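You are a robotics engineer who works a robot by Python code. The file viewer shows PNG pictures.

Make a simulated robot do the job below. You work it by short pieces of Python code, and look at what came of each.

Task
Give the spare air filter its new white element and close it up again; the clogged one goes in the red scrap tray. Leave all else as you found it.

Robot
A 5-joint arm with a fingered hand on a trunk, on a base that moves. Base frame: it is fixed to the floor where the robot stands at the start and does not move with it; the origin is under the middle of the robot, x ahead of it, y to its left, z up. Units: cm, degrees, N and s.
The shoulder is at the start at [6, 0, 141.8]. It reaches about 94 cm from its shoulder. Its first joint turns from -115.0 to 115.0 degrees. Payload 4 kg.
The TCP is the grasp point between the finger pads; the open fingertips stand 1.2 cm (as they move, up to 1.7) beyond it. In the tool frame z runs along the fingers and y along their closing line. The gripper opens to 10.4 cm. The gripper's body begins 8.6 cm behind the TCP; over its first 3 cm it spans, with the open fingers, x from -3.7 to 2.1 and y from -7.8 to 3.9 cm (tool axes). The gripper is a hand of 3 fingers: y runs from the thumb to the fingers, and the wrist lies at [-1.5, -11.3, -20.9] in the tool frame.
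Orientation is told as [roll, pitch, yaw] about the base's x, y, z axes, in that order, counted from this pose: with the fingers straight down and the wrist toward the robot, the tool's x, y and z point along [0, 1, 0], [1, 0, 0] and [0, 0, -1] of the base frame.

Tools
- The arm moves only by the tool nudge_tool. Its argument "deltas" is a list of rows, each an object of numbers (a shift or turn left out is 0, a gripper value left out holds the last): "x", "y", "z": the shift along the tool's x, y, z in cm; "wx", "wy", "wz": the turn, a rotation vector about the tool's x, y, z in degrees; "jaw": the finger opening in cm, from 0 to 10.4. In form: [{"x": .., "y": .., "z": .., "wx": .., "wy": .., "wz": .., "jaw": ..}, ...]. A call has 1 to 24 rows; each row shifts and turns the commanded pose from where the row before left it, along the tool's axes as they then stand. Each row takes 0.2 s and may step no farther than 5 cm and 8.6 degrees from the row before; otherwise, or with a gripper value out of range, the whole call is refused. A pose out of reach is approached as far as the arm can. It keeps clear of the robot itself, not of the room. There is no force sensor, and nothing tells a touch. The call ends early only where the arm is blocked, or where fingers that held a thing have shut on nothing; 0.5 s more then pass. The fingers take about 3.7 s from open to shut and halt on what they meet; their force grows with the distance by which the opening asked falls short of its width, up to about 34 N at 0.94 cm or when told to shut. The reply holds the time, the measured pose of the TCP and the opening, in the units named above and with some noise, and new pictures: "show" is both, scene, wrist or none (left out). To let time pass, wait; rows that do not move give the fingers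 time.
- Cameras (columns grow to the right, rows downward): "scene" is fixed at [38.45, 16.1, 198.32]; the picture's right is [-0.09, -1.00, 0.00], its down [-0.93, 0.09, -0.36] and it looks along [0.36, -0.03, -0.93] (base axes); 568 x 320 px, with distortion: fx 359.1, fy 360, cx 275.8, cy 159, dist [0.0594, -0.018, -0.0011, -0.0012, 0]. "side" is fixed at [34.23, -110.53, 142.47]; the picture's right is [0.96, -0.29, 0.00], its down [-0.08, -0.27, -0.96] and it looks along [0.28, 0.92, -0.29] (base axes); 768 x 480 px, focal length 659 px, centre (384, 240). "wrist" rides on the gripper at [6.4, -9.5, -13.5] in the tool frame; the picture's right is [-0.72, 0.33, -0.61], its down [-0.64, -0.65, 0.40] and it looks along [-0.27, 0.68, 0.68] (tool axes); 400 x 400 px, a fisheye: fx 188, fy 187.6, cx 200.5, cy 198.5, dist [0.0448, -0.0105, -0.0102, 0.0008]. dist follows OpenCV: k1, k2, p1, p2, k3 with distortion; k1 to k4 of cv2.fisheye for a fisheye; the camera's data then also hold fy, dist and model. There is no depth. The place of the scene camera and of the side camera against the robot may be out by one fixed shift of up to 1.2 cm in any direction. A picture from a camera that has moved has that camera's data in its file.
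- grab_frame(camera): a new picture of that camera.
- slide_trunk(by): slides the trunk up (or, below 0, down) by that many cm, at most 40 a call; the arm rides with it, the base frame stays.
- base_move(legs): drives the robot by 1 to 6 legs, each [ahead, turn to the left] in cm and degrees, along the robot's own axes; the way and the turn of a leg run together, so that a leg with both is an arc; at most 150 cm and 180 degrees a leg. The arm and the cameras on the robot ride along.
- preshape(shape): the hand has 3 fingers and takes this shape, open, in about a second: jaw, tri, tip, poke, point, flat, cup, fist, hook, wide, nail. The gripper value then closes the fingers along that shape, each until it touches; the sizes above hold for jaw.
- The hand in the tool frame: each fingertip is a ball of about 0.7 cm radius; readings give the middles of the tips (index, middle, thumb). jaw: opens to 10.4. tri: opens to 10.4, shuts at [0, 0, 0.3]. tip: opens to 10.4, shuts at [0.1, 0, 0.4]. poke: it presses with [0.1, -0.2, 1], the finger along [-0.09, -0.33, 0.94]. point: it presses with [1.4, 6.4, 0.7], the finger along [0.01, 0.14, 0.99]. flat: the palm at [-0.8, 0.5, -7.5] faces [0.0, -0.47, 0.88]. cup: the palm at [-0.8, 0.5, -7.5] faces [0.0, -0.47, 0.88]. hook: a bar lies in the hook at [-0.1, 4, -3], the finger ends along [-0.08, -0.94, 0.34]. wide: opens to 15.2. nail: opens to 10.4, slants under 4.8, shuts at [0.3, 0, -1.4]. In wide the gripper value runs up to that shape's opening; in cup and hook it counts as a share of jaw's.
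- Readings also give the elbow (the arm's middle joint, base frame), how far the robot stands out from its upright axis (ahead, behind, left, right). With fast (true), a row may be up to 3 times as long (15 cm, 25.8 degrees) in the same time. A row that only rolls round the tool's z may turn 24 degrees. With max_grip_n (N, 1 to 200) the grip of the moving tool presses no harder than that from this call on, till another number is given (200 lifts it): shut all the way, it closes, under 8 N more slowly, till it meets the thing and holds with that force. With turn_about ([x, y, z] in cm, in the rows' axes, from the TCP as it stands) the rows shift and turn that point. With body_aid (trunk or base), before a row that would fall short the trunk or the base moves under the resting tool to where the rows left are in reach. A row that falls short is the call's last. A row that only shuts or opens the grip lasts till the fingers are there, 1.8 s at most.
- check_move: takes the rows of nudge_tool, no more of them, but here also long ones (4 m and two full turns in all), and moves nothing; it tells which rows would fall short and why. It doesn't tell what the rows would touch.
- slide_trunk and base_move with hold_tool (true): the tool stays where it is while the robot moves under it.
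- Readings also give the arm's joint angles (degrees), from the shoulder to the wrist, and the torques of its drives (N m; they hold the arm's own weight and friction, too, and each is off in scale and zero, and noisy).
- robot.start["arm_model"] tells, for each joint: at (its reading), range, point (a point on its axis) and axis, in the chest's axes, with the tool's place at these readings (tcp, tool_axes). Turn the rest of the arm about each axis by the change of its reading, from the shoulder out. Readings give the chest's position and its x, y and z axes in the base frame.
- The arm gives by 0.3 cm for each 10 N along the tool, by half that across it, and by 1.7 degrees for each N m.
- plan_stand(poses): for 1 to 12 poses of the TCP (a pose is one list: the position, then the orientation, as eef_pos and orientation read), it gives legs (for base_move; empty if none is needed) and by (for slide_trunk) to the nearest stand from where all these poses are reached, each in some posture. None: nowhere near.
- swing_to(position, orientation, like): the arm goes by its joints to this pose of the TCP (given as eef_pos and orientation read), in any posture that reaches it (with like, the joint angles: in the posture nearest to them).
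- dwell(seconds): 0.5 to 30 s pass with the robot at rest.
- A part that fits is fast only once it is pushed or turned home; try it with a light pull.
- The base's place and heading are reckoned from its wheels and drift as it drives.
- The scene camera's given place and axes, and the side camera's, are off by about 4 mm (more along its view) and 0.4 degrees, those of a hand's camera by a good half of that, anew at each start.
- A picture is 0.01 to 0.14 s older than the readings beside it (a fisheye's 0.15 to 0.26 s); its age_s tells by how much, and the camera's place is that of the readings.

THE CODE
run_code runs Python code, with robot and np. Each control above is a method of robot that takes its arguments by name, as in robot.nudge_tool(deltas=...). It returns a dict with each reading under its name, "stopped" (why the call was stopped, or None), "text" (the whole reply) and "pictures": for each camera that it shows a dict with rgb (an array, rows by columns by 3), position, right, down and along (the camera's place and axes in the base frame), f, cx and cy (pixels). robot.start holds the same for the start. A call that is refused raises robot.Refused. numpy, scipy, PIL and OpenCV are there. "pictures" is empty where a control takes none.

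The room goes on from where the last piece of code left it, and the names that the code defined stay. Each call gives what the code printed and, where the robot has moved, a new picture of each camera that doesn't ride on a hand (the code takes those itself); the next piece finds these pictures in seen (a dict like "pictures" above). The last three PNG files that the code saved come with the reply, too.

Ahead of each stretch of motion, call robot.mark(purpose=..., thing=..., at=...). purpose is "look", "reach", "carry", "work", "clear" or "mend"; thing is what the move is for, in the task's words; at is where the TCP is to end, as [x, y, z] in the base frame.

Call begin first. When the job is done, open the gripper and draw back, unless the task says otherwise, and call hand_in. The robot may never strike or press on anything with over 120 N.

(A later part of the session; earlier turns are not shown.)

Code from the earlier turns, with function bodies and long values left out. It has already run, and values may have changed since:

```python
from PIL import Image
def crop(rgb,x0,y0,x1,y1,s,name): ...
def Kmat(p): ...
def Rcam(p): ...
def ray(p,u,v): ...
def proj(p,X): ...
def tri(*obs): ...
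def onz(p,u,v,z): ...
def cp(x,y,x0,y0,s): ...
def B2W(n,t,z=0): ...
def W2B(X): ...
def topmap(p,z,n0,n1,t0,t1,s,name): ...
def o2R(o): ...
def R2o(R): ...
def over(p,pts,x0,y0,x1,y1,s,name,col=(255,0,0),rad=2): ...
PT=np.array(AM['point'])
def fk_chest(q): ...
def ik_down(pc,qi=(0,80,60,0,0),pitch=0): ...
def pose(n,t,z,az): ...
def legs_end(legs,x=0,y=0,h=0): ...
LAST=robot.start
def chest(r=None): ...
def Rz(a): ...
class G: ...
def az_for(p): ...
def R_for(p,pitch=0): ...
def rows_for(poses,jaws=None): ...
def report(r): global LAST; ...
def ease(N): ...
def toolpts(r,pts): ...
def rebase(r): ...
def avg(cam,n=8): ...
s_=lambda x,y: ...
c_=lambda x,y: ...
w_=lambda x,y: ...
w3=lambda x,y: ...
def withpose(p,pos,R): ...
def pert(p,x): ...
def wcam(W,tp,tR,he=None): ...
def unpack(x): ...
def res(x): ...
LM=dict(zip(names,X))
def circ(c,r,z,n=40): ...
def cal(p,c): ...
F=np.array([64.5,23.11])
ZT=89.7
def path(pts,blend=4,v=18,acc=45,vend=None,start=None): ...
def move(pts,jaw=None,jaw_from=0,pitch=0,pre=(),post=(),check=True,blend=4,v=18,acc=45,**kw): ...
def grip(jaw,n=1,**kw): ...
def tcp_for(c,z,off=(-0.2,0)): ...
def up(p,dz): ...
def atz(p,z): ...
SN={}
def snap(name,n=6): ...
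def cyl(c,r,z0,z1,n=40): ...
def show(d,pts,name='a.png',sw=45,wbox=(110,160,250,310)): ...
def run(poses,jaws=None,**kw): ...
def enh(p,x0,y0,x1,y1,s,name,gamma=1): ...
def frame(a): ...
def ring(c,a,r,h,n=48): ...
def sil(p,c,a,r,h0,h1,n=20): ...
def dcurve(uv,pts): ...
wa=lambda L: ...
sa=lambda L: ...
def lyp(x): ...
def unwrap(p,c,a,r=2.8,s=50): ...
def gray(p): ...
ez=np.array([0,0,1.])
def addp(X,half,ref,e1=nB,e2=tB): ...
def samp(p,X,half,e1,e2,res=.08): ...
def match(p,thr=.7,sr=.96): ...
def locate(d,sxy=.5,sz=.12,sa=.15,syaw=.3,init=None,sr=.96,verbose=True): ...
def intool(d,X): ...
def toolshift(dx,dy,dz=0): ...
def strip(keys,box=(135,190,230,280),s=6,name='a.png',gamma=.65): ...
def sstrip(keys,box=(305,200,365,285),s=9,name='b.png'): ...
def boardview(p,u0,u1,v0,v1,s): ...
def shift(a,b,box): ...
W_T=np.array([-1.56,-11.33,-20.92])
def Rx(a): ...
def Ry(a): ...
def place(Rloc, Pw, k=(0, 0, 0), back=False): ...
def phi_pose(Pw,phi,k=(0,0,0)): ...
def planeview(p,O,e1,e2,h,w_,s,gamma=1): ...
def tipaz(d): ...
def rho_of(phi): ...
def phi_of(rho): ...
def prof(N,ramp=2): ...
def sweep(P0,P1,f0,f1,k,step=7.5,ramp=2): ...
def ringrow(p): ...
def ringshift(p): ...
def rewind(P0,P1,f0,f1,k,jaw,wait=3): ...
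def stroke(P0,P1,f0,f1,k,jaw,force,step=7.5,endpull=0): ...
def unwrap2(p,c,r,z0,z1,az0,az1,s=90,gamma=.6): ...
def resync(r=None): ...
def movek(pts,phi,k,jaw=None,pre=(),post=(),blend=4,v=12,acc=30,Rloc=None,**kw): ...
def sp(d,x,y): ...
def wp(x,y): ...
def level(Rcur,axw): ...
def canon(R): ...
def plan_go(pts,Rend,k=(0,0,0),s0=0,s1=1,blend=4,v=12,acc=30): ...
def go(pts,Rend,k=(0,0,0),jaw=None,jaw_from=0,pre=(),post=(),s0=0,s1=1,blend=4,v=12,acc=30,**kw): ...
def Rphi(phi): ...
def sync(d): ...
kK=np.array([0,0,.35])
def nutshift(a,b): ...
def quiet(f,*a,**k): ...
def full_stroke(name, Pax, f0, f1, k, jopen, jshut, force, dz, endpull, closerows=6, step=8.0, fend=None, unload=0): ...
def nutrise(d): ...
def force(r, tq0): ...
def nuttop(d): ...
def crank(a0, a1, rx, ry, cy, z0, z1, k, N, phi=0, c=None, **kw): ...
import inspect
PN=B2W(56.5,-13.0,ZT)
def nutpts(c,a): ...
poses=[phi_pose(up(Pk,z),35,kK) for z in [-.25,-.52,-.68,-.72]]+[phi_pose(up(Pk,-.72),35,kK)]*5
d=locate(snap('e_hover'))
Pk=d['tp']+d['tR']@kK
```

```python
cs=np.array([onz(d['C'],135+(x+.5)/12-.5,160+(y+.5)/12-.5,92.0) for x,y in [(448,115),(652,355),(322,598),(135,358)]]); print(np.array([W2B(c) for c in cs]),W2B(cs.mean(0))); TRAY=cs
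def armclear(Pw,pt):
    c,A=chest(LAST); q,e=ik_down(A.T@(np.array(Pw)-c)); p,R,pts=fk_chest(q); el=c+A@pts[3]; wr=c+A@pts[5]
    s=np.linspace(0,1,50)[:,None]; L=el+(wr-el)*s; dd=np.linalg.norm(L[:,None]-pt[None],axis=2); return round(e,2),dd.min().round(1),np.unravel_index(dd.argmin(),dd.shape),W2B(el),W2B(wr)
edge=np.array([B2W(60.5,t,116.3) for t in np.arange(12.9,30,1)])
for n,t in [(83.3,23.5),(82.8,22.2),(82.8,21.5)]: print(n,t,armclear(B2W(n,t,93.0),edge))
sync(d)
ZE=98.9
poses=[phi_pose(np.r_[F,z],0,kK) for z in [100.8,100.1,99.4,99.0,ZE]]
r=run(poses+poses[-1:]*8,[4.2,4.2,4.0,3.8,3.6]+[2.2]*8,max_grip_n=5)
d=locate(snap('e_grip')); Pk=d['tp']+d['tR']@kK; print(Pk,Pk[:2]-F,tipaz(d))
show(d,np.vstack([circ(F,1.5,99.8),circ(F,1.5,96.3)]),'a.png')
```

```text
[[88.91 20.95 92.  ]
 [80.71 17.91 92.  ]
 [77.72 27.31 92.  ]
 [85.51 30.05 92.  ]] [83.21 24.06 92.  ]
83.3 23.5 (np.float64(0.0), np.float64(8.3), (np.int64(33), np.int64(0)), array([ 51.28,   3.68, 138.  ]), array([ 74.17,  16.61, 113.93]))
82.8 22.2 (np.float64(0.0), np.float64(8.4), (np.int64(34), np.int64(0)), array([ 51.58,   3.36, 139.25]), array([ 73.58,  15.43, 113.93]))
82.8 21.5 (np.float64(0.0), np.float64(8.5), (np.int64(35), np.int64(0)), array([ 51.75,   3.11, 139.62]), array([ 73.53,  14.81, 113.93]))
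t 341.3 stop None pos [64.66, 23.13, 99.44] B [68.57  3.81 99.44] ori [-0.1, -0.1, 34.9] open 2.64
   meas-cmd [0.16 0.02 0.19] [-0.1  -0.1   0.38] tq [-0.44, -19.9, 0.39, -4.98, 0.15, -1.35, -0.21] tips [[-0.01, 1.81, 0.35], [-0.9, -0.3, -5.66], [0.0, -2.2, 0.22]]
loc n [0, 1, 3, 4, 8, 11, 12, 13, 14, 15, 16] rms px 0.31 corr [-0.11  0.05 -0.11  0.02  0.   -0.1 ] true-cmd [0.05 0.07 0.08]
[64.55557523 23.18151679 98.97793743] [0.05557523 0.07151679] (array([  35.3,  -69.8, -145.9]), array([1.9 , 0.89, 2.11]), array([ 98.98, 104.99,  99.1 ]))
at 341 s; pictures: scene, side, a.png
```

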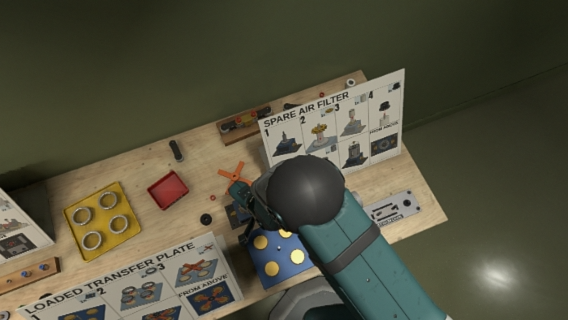

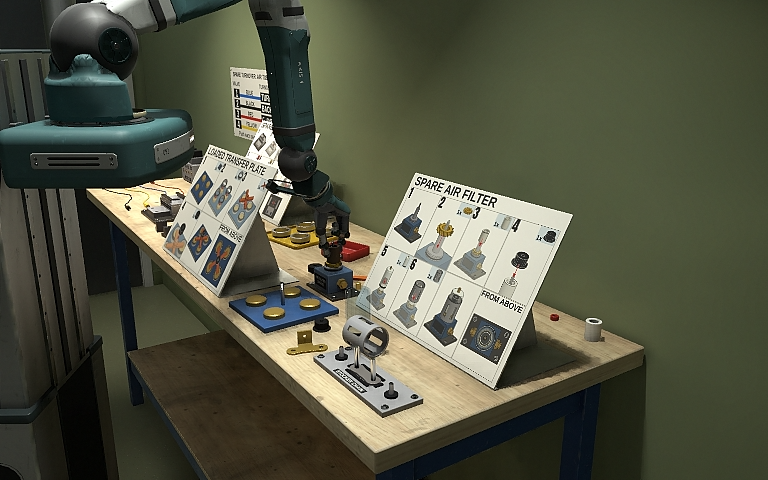

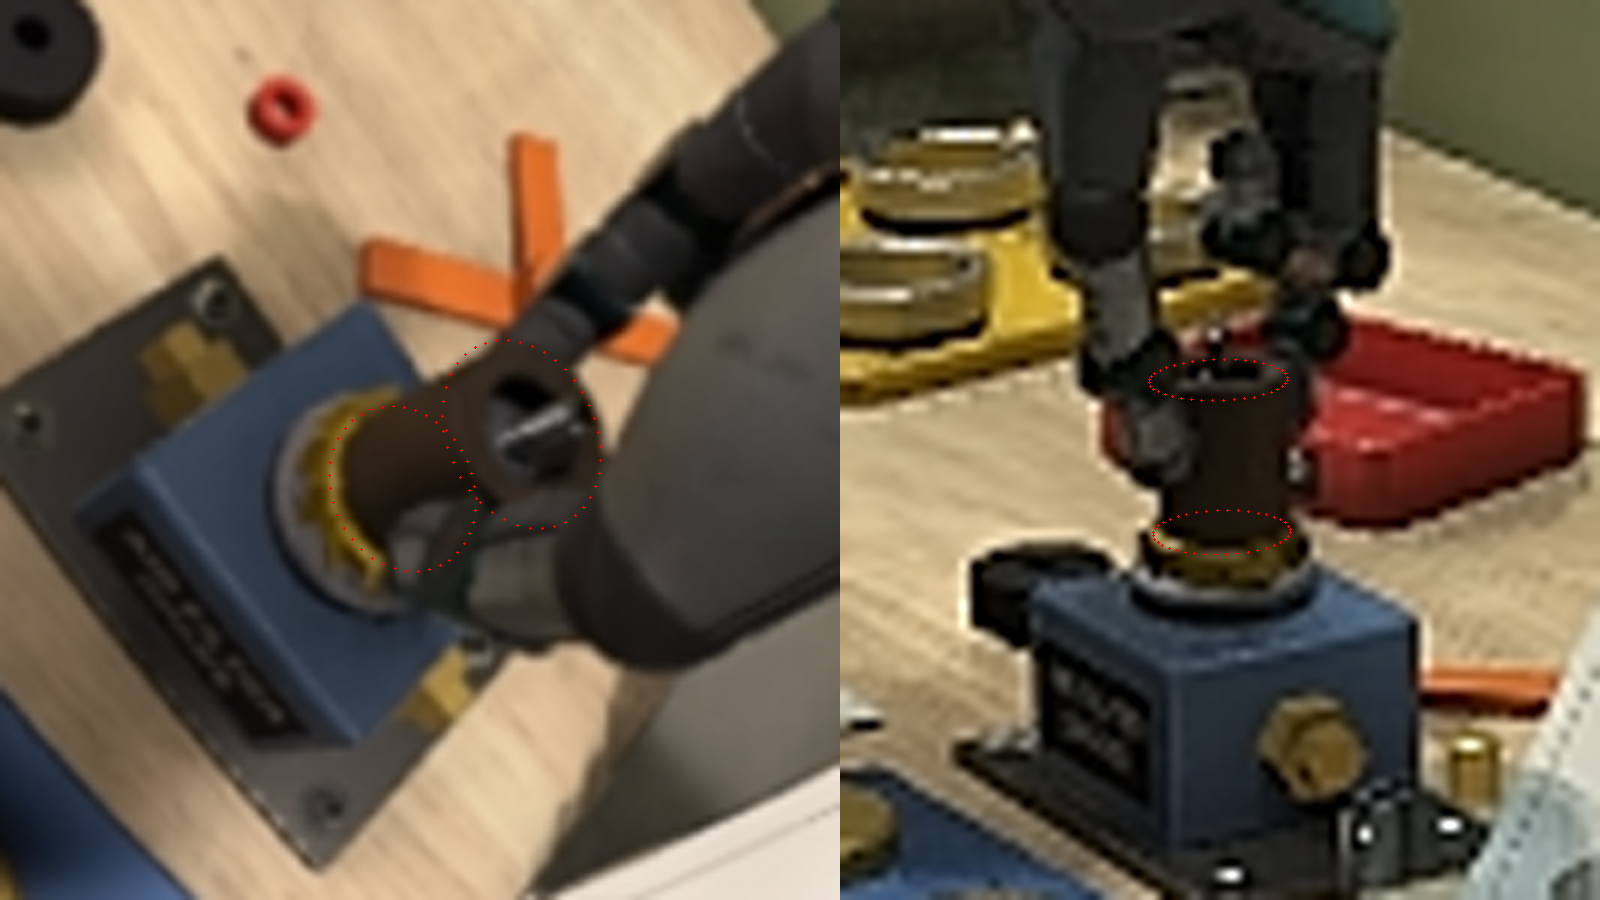

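```python
tq0=np.array(SN['e_hover']['r']['joint torques']); print(force(r,tq0))
sync(d); kE=np.array([0,-.12,.35])
PT_=B2W(82.9,23.2,ZT)
robot.mark(purpose='carry',thing='clogged element',at=up(PT_,3.2).tolist())
poses=[phi_pose(np.r_[F,98.98+z],0,kE) for z in [.1,.35,.75,1.3,2,2.8,3.6,4.4,5.2,5.8,6.2,6.3,6.3]]
r=run(poses)
d=locate(snap('e_up')); Pk=d['tp']+d['tR']@kE; print(Pk,Pk[:2]-F,force(r,tq0))
show(d,np.vstack([circ(Pk,1.42,Pk[2]+.85),circ(Pk,1.42,Pk[2]-2.65),circ(F,1.5,96.3)]),'a.png')
```

```text
[ 0.7 -3.6  1.4]
t 344.0 stop None pos [64.85, 23.17, 105.38] B [ 68.76   3.8  105.38] ori [-0.2, -0.1, 34.8] open 2.76
   meas-cmd [ 0.25 -0.01 -0.25] [-0.2  -0.1   0.28] tq [-0.11, -18.1, 0.55, -4.04, 0.12, -0.67, -0.26] tips [[-0.01, 1.92, 0.34], [-0.9, -0.3, -5.66], [0.0, -2.0, 0.32]]
loc n [0, 1, 2, 3, 4, 8, 11, 12, 13, 14, 15, 16] rms px 0.33 corr [-0.19  0.01 -0.03  0.02 -0.06  0.01] true-cmd [ 0.06 -0.   -0.28]
[ 64.56551693  23.10638413 105.00445037] [ 0.06551693 -0.00361587] [ 1.4 -1.8  3.5]
at 344 s; pictures: scene, side, a.png
```

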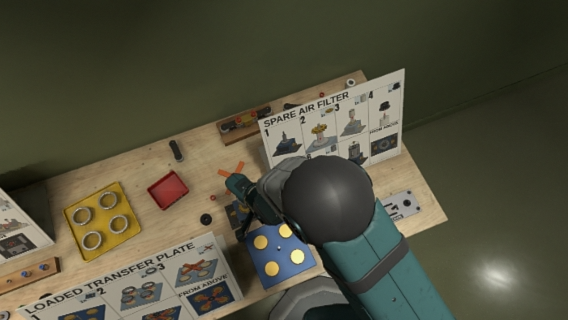

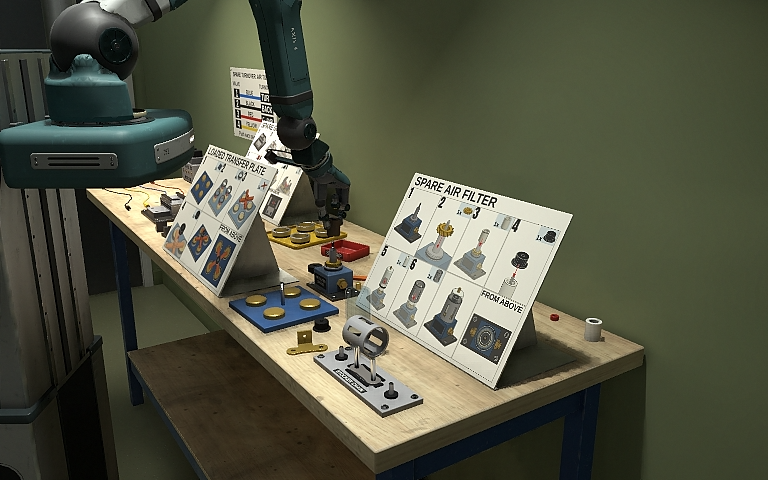

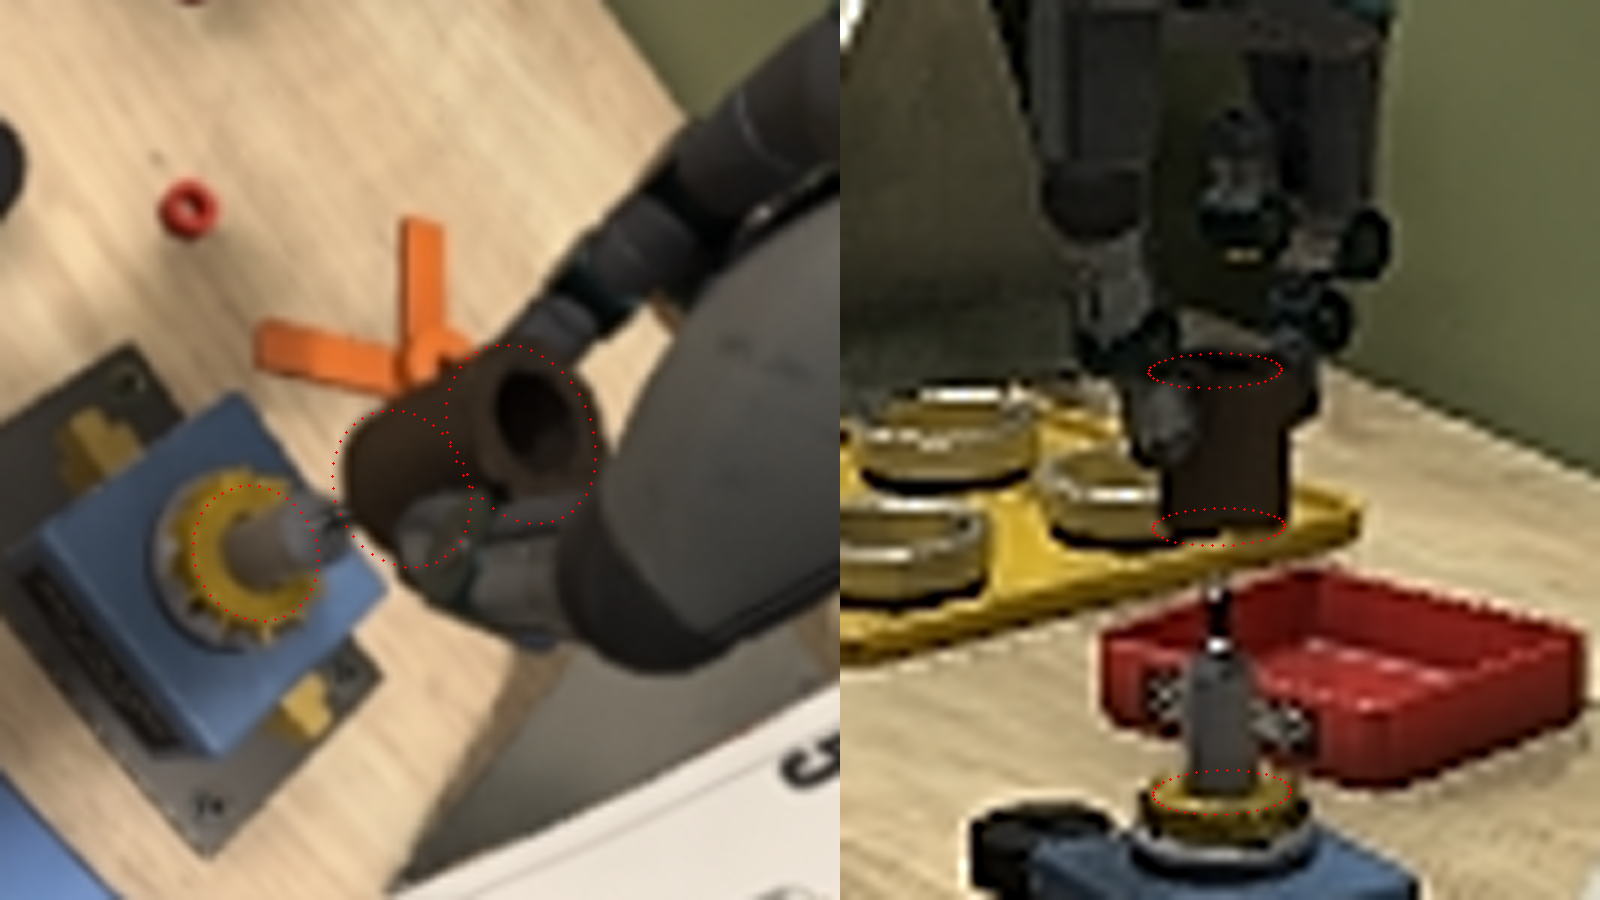

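```python
from scipy.spatial import cKDTree
def boardpts(n0,n1,z1,t0,t1): 
    return np.array([B2W(n0+(n1-n0)*s,t,ZT+(z1-ZT)*s) for s in np.linspace(0,1,61) for t in np.arange(t0,t1+.01,.5)])
BRD={'b1':cKDTree(boardpts(67.5,82.5,116.5,-49,-6.8)),'b2':cKDTree(boardpts(45.8,60.5,116.3,12.9,55))}
L1=np.linalg.norm(PT[3]-PT[1]); L2=np.linalg.norm(PT[5]-PT[3]); print(L1,L2,PT)
def elbow_for(wr,sh):
    v=wr-sh; D=np.linalg.norm(v); u=v/D; a=(L1**2-L2**2+D**2)/(2*D); h=np.sqrt(max(L1**2-a*a,0)); n=ez-u*(u@ez); n/=np.linalg.norm(n); return sh+u*a+n*h
def spheres(p,R,sh=None):
    sh=G.sh if sh is None else sh; wr=p+R@W_T; el=elbow_for(wr,sh)
    S=[('cam',p+R@np.array([7.2,-10.5,-14.8]),3.0),('mount',p+R@np.array([3,-9,-15]),2.5),('palm',p+R@np.array([-.5,-2,-11]),4.5),('kn',p+R@np.array([-.3,2.5,-7]),3.0),('fi',p+R@np.array([0,3.2,-2]),2.2),('th',p+R@np.array([0,-3.5,-2]),2.0),('th2',p+R@np.array([0,-4.5,-7]),2.5),('neck',p+R@np.array([-1,-7,-16]),4)]
    S+=[('arm%d'%i,wr+(el-wr)*s,5+1.5*s) for i,s in enumerate(np.linspace(0,1,14))]+[('up%d'%i,el+(sh-el)*s,6.5) for i,s in enumerate(np.linspace(0,1,8))]
    return S
def clear(poses,sh=None):
    best={}
    for i,(p,R) in enumerate(poses):
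        for nm,c,rr in spheres(p,R,sh):
            for b,T in BRD.items():
                dd=T.query(c)[0]-rr; key=(b,nm.rstrip('0123456789'))
                if key not in best or dd<best[key][0]: best[key]=(round(float(dd),1),i)
    return sorted(best.items(),key=lambda kv:kv[1][0])[:4]
sync(d)
pts=[B2W(80,10,106),up(PT_,13),up(PT_,3.1)]
Rend=phi_pose(PT_,0,kE)[1]
poses=plan_go(pts,Rend,kE,blend=7,v=10,acc=22); print(len(poses),clear(poses))
```

```text
34.14077327771004 35.65304615316902 [[  6.    -0.02  -9.99]
 [  6.    -0.02   0.01]
 [ 14.1    6.03  -1.16]
 [ 32.68  19.88  -7.59]
 [ 27.64  16.13 -17.75]
 [ 12.85   5.1  -33.27]
 [ 17.95   8.9  -36.21]]
20 [(('b2', 'cam'), (2.3, 3)), (('b2', 'arm'), (2.9, 19)), (('b2', 'mount'), (6.1, 3)), (('b2', 'palm'), (7.5, 0))]
at 344 s; pictures: none, as the robot has not moved
```

```python
pts=[B2W(80,8.5,107.5),up(PT_,13),up(PT_,3.3)]
poses=plan_go(pts,Rend,kE,blend=7,v=10,acc=22); print(len(poses),clear(poses))
r=go(pts,Rend,kE,blend=7,v=10,acc=22,post=[None])
d=locate(snap('e_tray')); Pk=d['tp']+d['tR']@kE; print(Pk,W2B(Pk))
show(d,np.vstack([circ(Pk,1.42,Pk[2]+1),circ(Pk,1.42,Pk[2]-2.45),circ(Pk,1.42,ZT+.25),TRAY]),'a.png')
```

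```text
20 [(('b2', 'arm'), (3.0, 19)), (('b2', 'cam'), (3.1, 3)), (('b2', 'mount'), (6.7, 2)), (('b2', 'palm'), (7.5, 0))]
t 348.4 stop None pos [73.22, 45.81, 93.63] B [83.22 23.13 93.63] ori [0.3, 0.0, 45.5] open 2.74
   meas-cmd [ 0.24 -0.07  0.28] [ 0.3   0.   -0.33] tq [-0.4, -24.11, 0.2, -7.18, 0.12, -0.83, -0.24] tips [[-0.05, 1.94, 0.36], [-0.9, -0.3, -5.66], [0.05, -2.14, 0.35]]
loc n [14] rms px 0.03 corr [ 0.18  0.47  0.02  0.01 -0.   -0.01] true-cmd [0.42 0.41 0.3 ]
[73.31163963 46.19794628 93.30279102] [83.41 23.47 93.3 ]
at 348 s; pictures: scene, side, a.png
```

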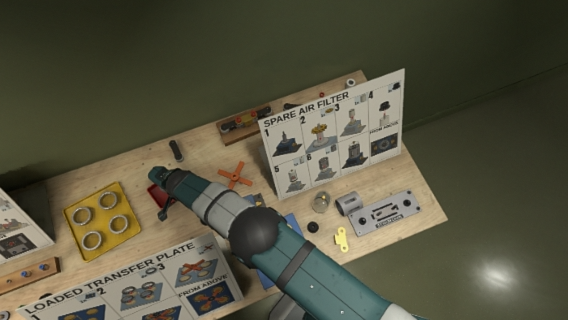

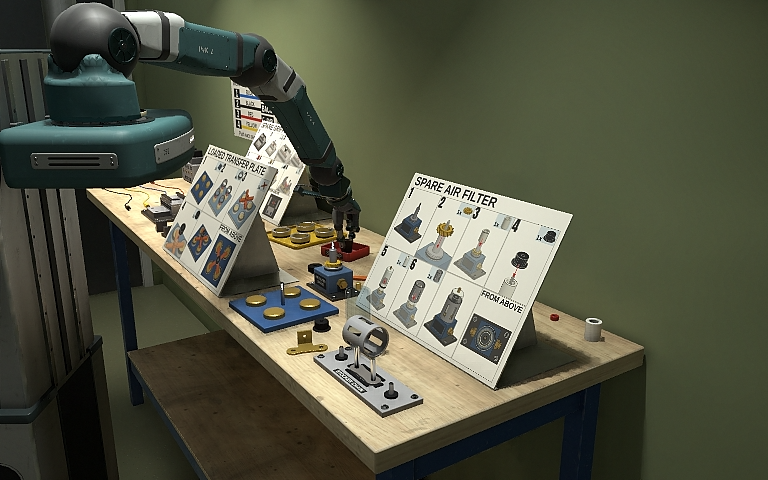

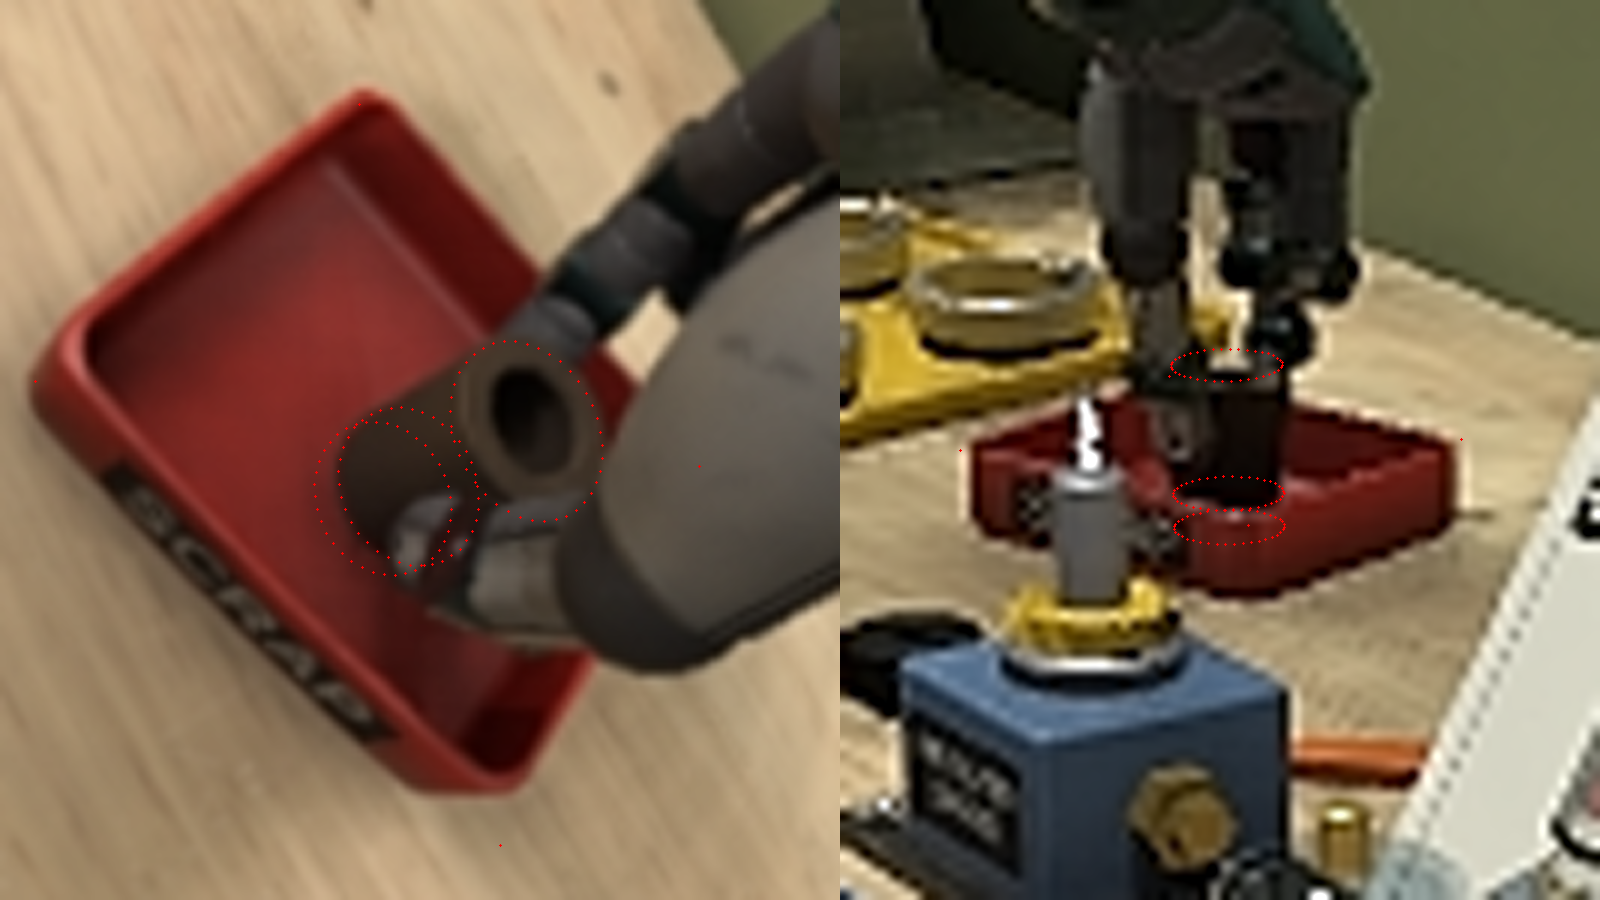

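```python
Pk=G.p+G.R@kE
poses=[phi_pose(up(Pk,z),0,kE) for z in [-.25,-.55,-.74,-.8]]+[phi_pose(up(Pk,-.8),0,kE)]*6
r=run(poses,[None]*5+[4.4]*5)
d=locate(snap('e_rel'),init=d['x']); Pk=d['tp']+d['tR']@kE; print(Pk,W2B(Pk))
show(d,np.vstack([circ(Pk,1.42,Pk[2]+1)]),'a.png')
bx,by,bh=r['robot x, y, heading']
legs=[[0,-90],[108,127]]
tr=np.array([legs_end([legs[0],[legs[1][0]*s,legs[1][1]*s]],bx,by,bh) for s in np.linspace(0,1,12)])
print(np.array([np.r_[W2B(t_[:2])[:2],t_[2]-16.5] for t_ in tr]).round(1))
sw=np.vstack([circ(t_,30,0,60) for t_ in tr[::2]]+[circ(tr[-1],30,0,120)])
over(d['C'],sw,0,0,568,320,2.5,'b.png',rad=1)
enh(d['S'],340,160,700,480,4,'c.png',gamma=.6)
```

```text
t 351.2 stop None pos [73.24, 45.72, 92.74] B [83.21 23.04 92.74] ori [0.3, 0.0, 45.5] open 4.53
   meas-cmd [ 0.26 -0.16  0.19] [ 0.3   0.   -0.33] tq [-0.52, -24.04, 0.45, -7.02, 0.12, -0.65, -0.24] tips [[-0.03, 2.94, 0.43], [-0.95, -0.33, -4.77], [-0.02, -3.01, 0.21]]
loc n [14] rms px 0.0 corr [ 0.09  0.55  0.02  0.01 -0.   -0.01] true-cmd [0.35 0.4  0.21]
[73.24434288 46.18888618 92.41184165] [83.35 23.48 92.41]
[[  16.7   -9.9 -122.2]
 [  12.3  -18.7 -110.7]
 [   9.8  -28.2  -99.1]
 [   9.2  -37.9  -87.6]
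 [  10.6  -47.6  -76. ]
 [  13.9  -56.9  -64.5]
 [  19.   -65.2  -52.9]
 [  25.7  -72.4  -41.4]
 [  33.6  -78.1  -29.8]
 [  42.6  -82.1  -18.3]
 [  52.2  -84.2   -6.7]
 [  62.   -84.4    4.8]]
at 351 s; pictures: scene, side, a.png, b.png, c.png
```

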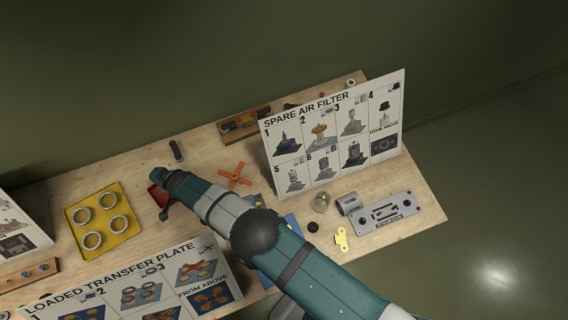

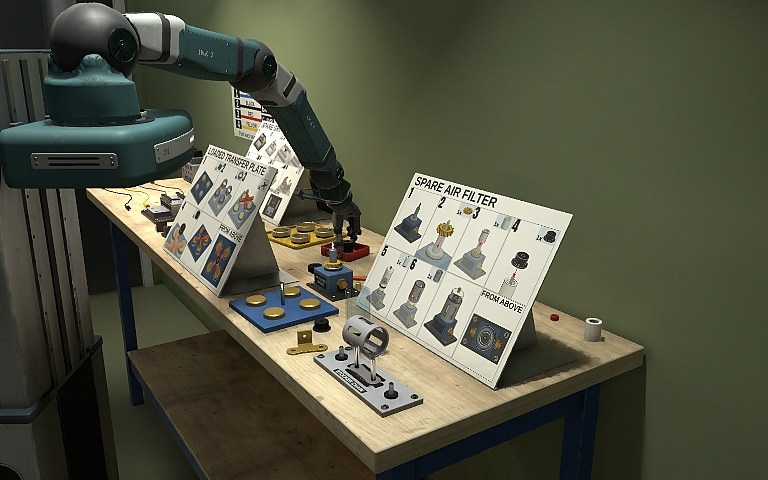

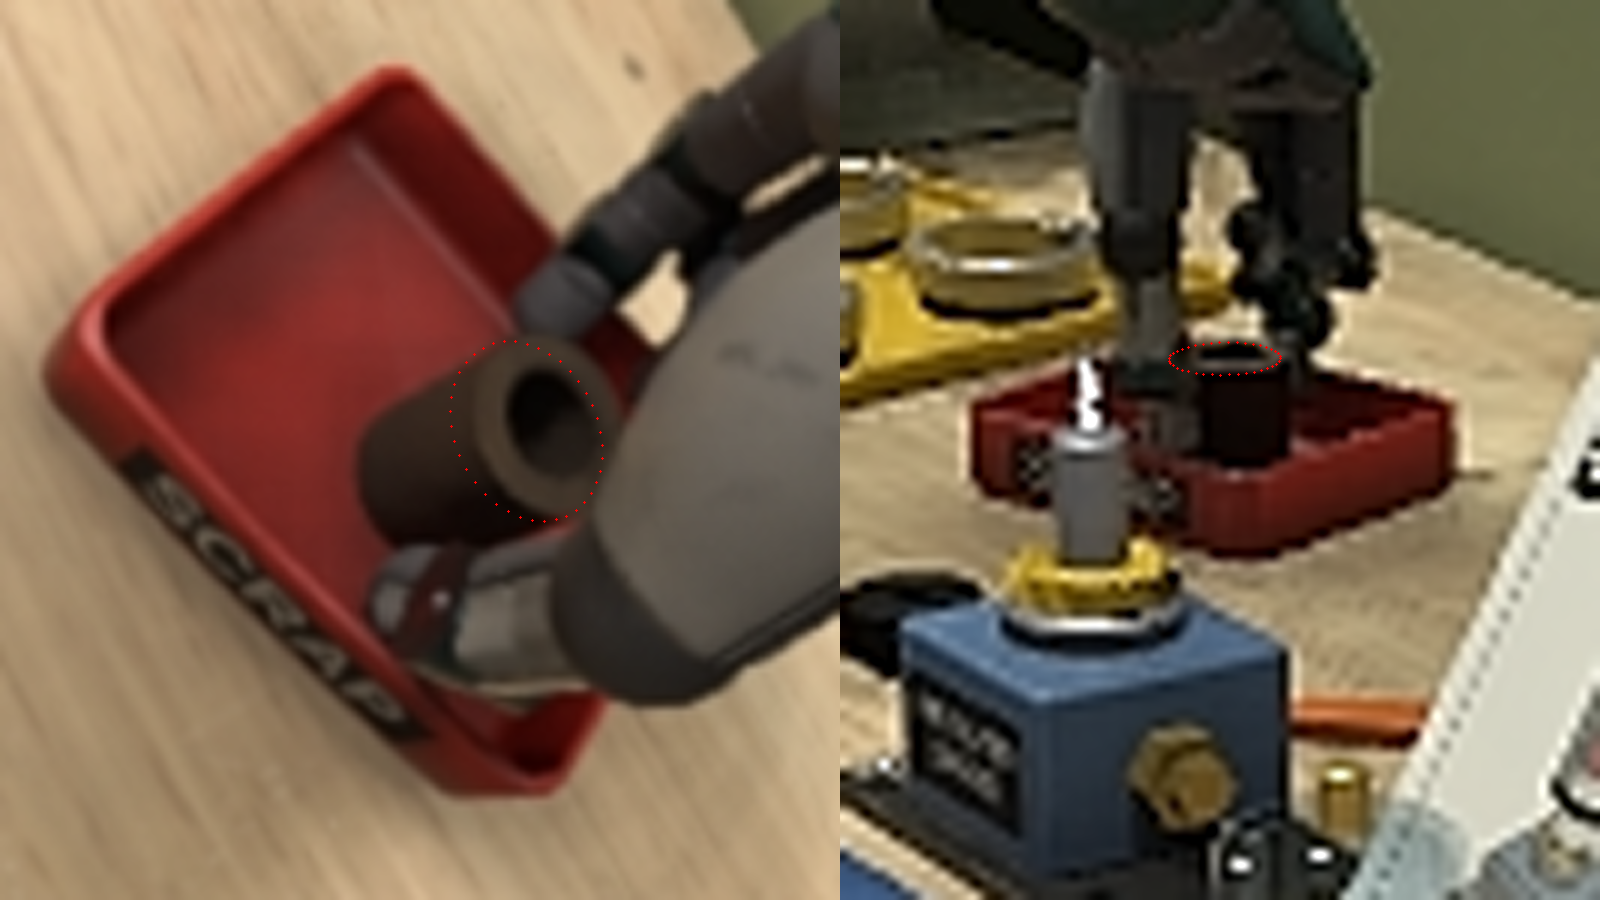

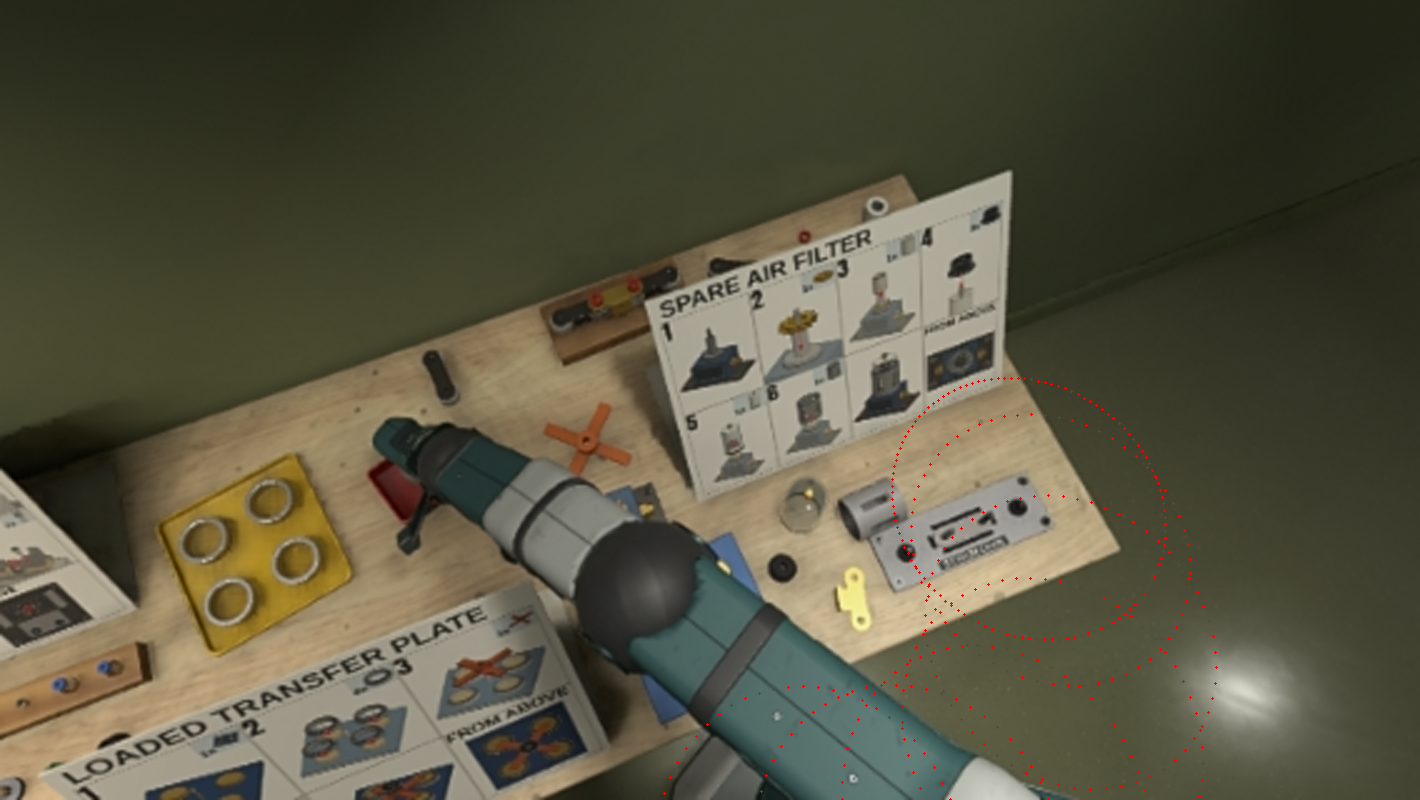

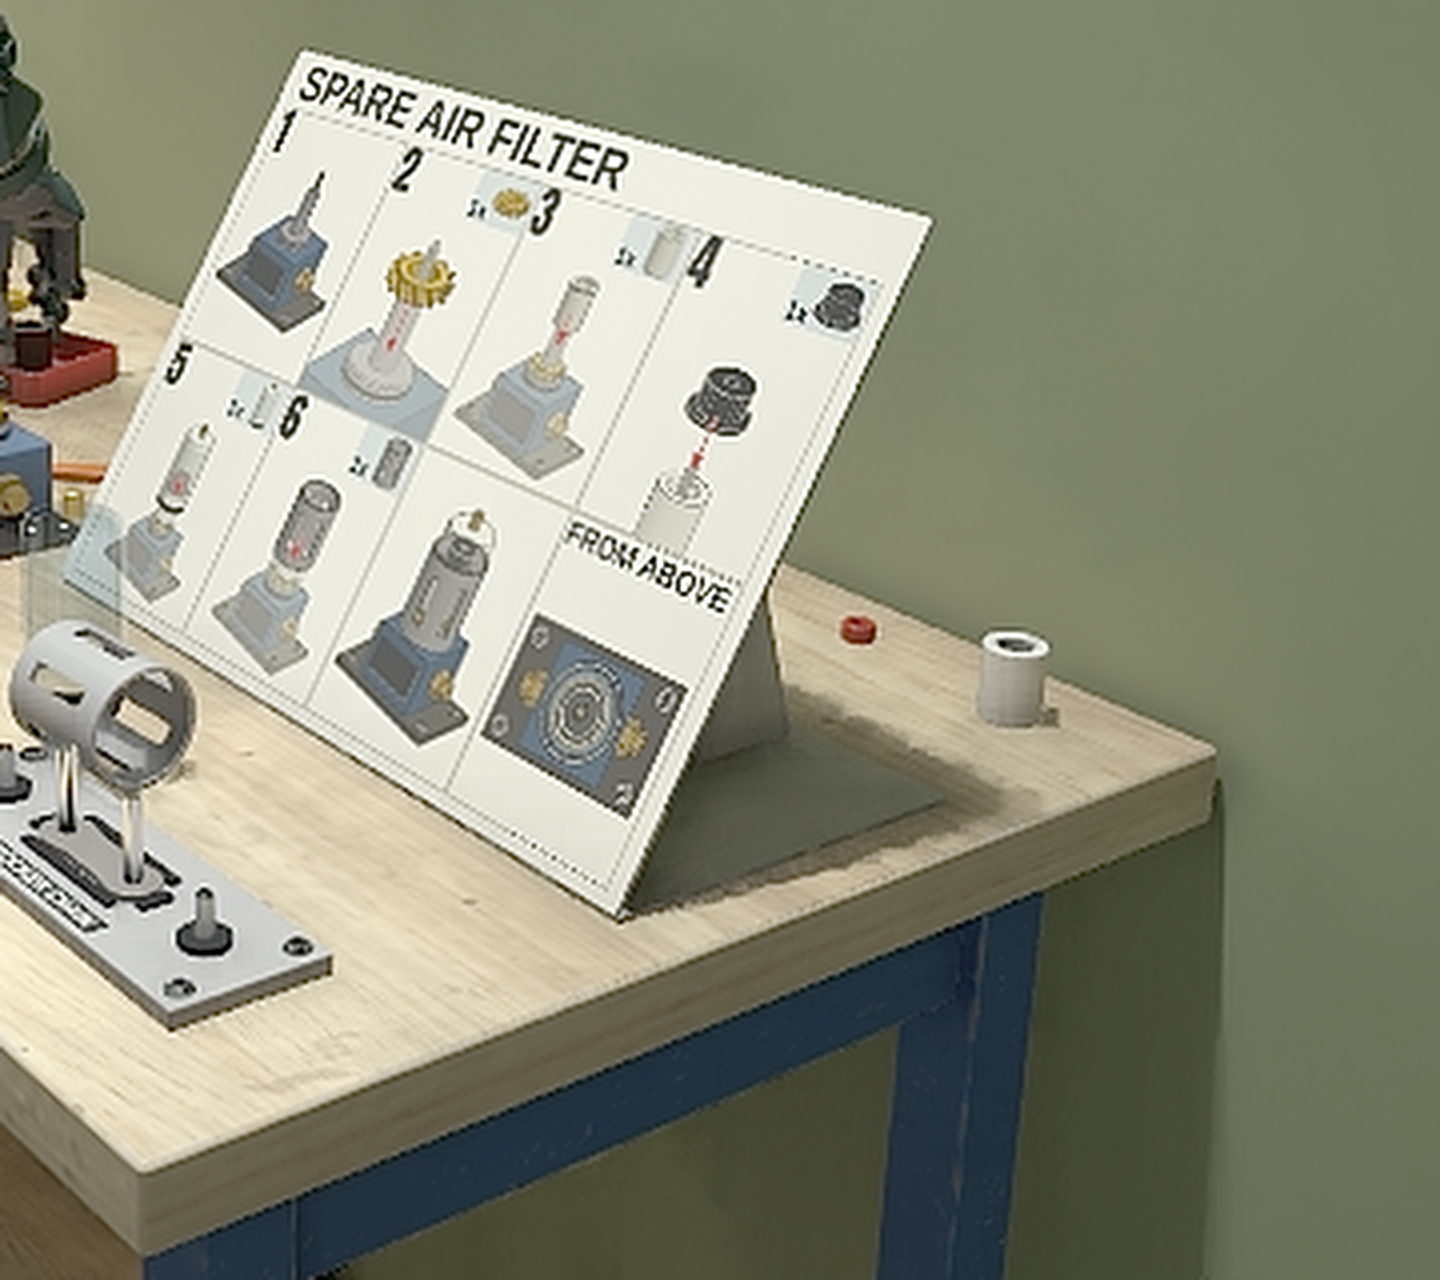

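```python
C=d['C']; S=d['S']
enh(C,380,40,568,160,7,'a.png',gamma=.5)
for u,v in [(1020/2.5,321/2.5),(1400/2.5,168/2.5)]:
    print([W2B(onz(C,u,v,z)) for z in (0,8)])
sp4=lambda x,y:(340+(x+.5)/4-.5,160+(y+.5)/4-.5)
def ont(p,u,v,t):
    o,dd=ray(p,u,v); ob=W2B(o); db=W2B(o+dd*100)-ob; return (ob+db*(t-ob[1])/db[1]).round(1)
print('corner back',W2B(onz(S,*sp4(1216,748),ZT)),'front',W2B(onz(S,*sp4(145,1172),ZT)))
for t in (-44,-46,-48): print(t,'front leg',ont(S,*sp4(205,1260),t),ont(S,*sp4(295,1240),t),'rear leg',ont(S,*sp4(965,1100),t),ont(S,*sp4(1030,1100),t))
print('foot plate',W2B(onz(S,*sp4(945,795),ZT+.3)),'gusset',W2B(onz(S,*sp4(790,737),ZT+.3)))
print('elem',W2B(LM['new']))
Image.fromarray(np.hstack([SN[k]['W']['rgb'] for k in ['k_up','e_up','k_re']])).resize((1800,600)).save('b.png')
```

```text
[array([ 101.73, -105.24,    0.  ]), array([  99.32, -100.82,    8.  ])]
[array([ 103.82, -213.78,    0.  ]), array([ 101.32, -204.98,    8.  ])]
corner back [101.13 -51.92  89.7 ] front [ 43.38 -51.8   89.7 ]
-44 front leg [ 51.2 -44.   78.2] [ 55.5 -44.   77.4] rear leg [ 96.3 -44.   68.9] [101.4 -44.   67. ]
-46 front leg [ 49.8 -46.   80. ] [ 54.1 -46.   79.2] rear leg [ 93.7 -46.   70.9] [ 98.6 -46.   69.1]
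-48 front leg [ 48.5 -48.   81.8] [ 52.6 -48.   81. ] rear leg [ 91. -48.  73.] [ 95.9 -48.   71.2]
foot plate [ 86.83 -48.6   90.  ] gusset [ 85.46 -40.85  90.  ]
elem [ 96.2  -44.35  93.26]
at 351 s; pictures: a.png, b.png
```

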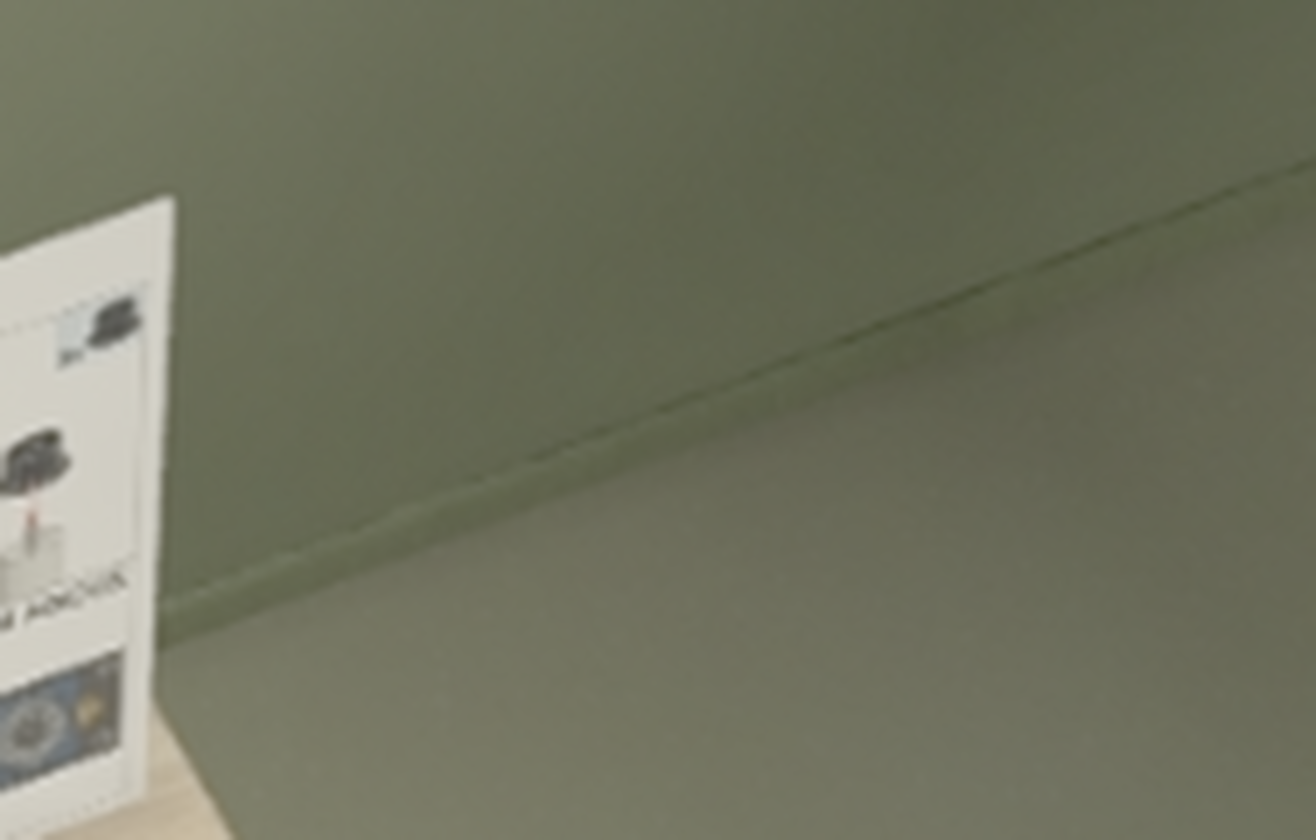

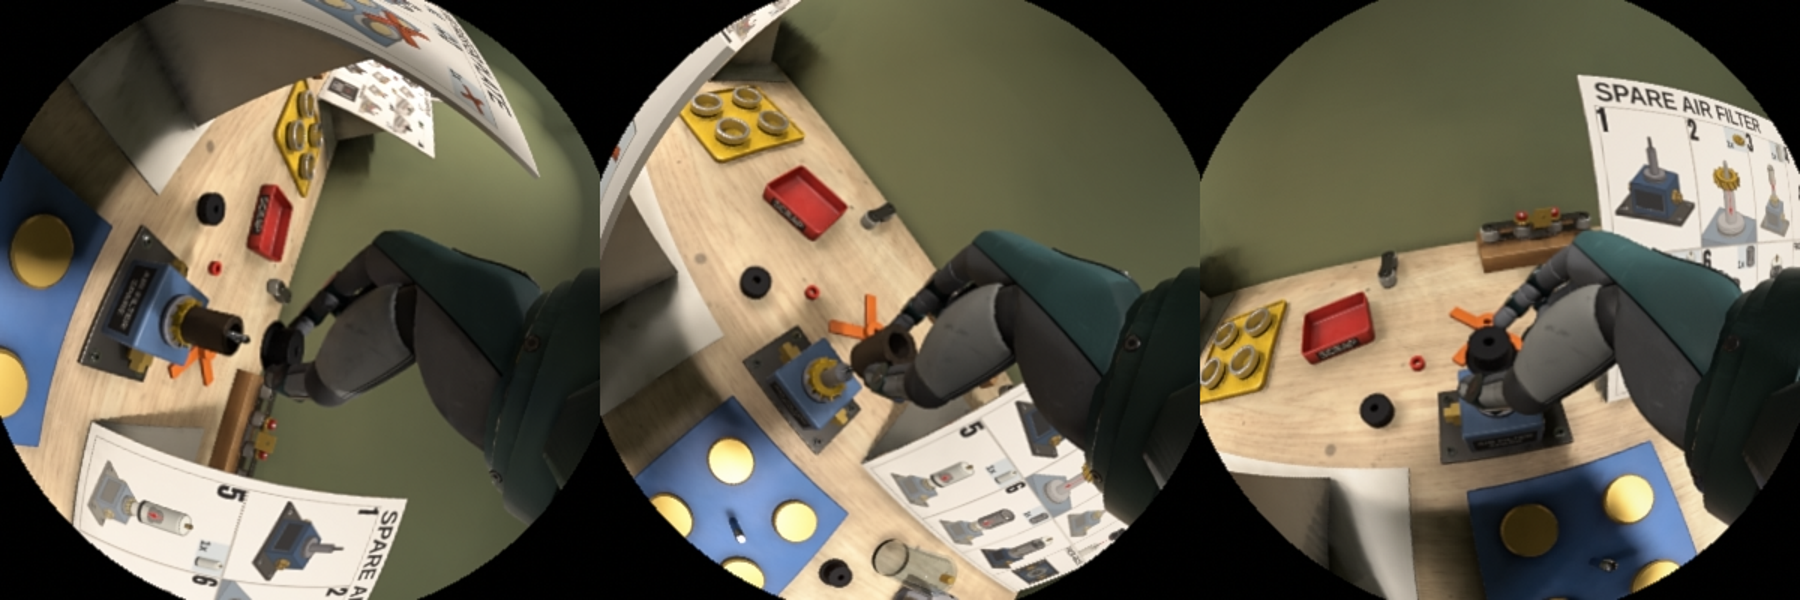

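```python
Pk=G.p+G.R@kE
v=(Pk[:2]-G.sh[:2]); v/=np.linalg.norm(v); Ptr=np.r_[G.sh[:2]+v*42.5,123.5]
Rn=phi_pose(Ptr,20,kE)[1]
poses=plan_go([atz(Pk,117),Ptr],Rn,kE,s0=.4,blend=16,v=22,acc=40); print(len(poses),clear(poses),W2B(Ptr))
print(robot.check_move(deltas=rows_for(poses))['text'][:200])
legs=[[0,-90],[110,128]]
e=legs_end(legs,bx,by,bh); print(W2B(e[:2]),e[2]-16.5)
sh_e=np.r_[np.array(e[:2])+6*np.array([np.cos(np.radians(e[2])),np.sin(np.radians(e[2]))]),141.8]
sh_old=G.sh.copy(); G.sh=sh_e
for ph in (10,20,30):
    pe=phi_pose(np.r_[LM['new'][:2],92.3],ph,kE); print(ph,clear([pe]),max(W2B(c)[0]+rr for nm,c,rr in spheres(*pe)),R2o(pe[1]))
G.sh=sh_old
```

```text
15 [(('b2', 'arm'), (2.9, 0)), (('b2', 'th'), (6.1, 10)), (('b2', 'fi'), (6.8, 12)), (('b2', 'cam'), (6.9, 3))] [ 58.21   8.61 123.5 ]
every row is in reach
fingertips at the last pose, as now bent (base frame): [[54.6, 27.5, 123.8], [52.7, 24.7, 128.9], [52.7, 21.8, 123.8]]
[ 63.31 -85.13] 5.800000000000001
10 [(('b1', 'cam'), (3.1, 0)), (('b1', 'arm'), (4.0, 0)), (('b1', 'mount'), (6.9, 0)), (('b1', 'neck'), (8.2, 0))] 99.24 [-10.           0.          85.15258736]
20 [(('b1', 'arm'), (3.3, 0)), (('b1', 'cam'), (4.4, 0)), (('b1', 'mount'), (7.1, 0)), (('b1', 'neck'), (7.3, 0))] 98.11 [-20.           0.          97.85834144]
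30 [(('b1', 'arm'), (3.1, 0)), (('b1', 'cam'), (6.5, 0)), (('b1', 'neck'), (6.7, 0)), (('b1', 'mount'), (7.8, 0))] 97.14 [-30.           0.         108.05644133]
at 351 s; pictures: scene, side
```

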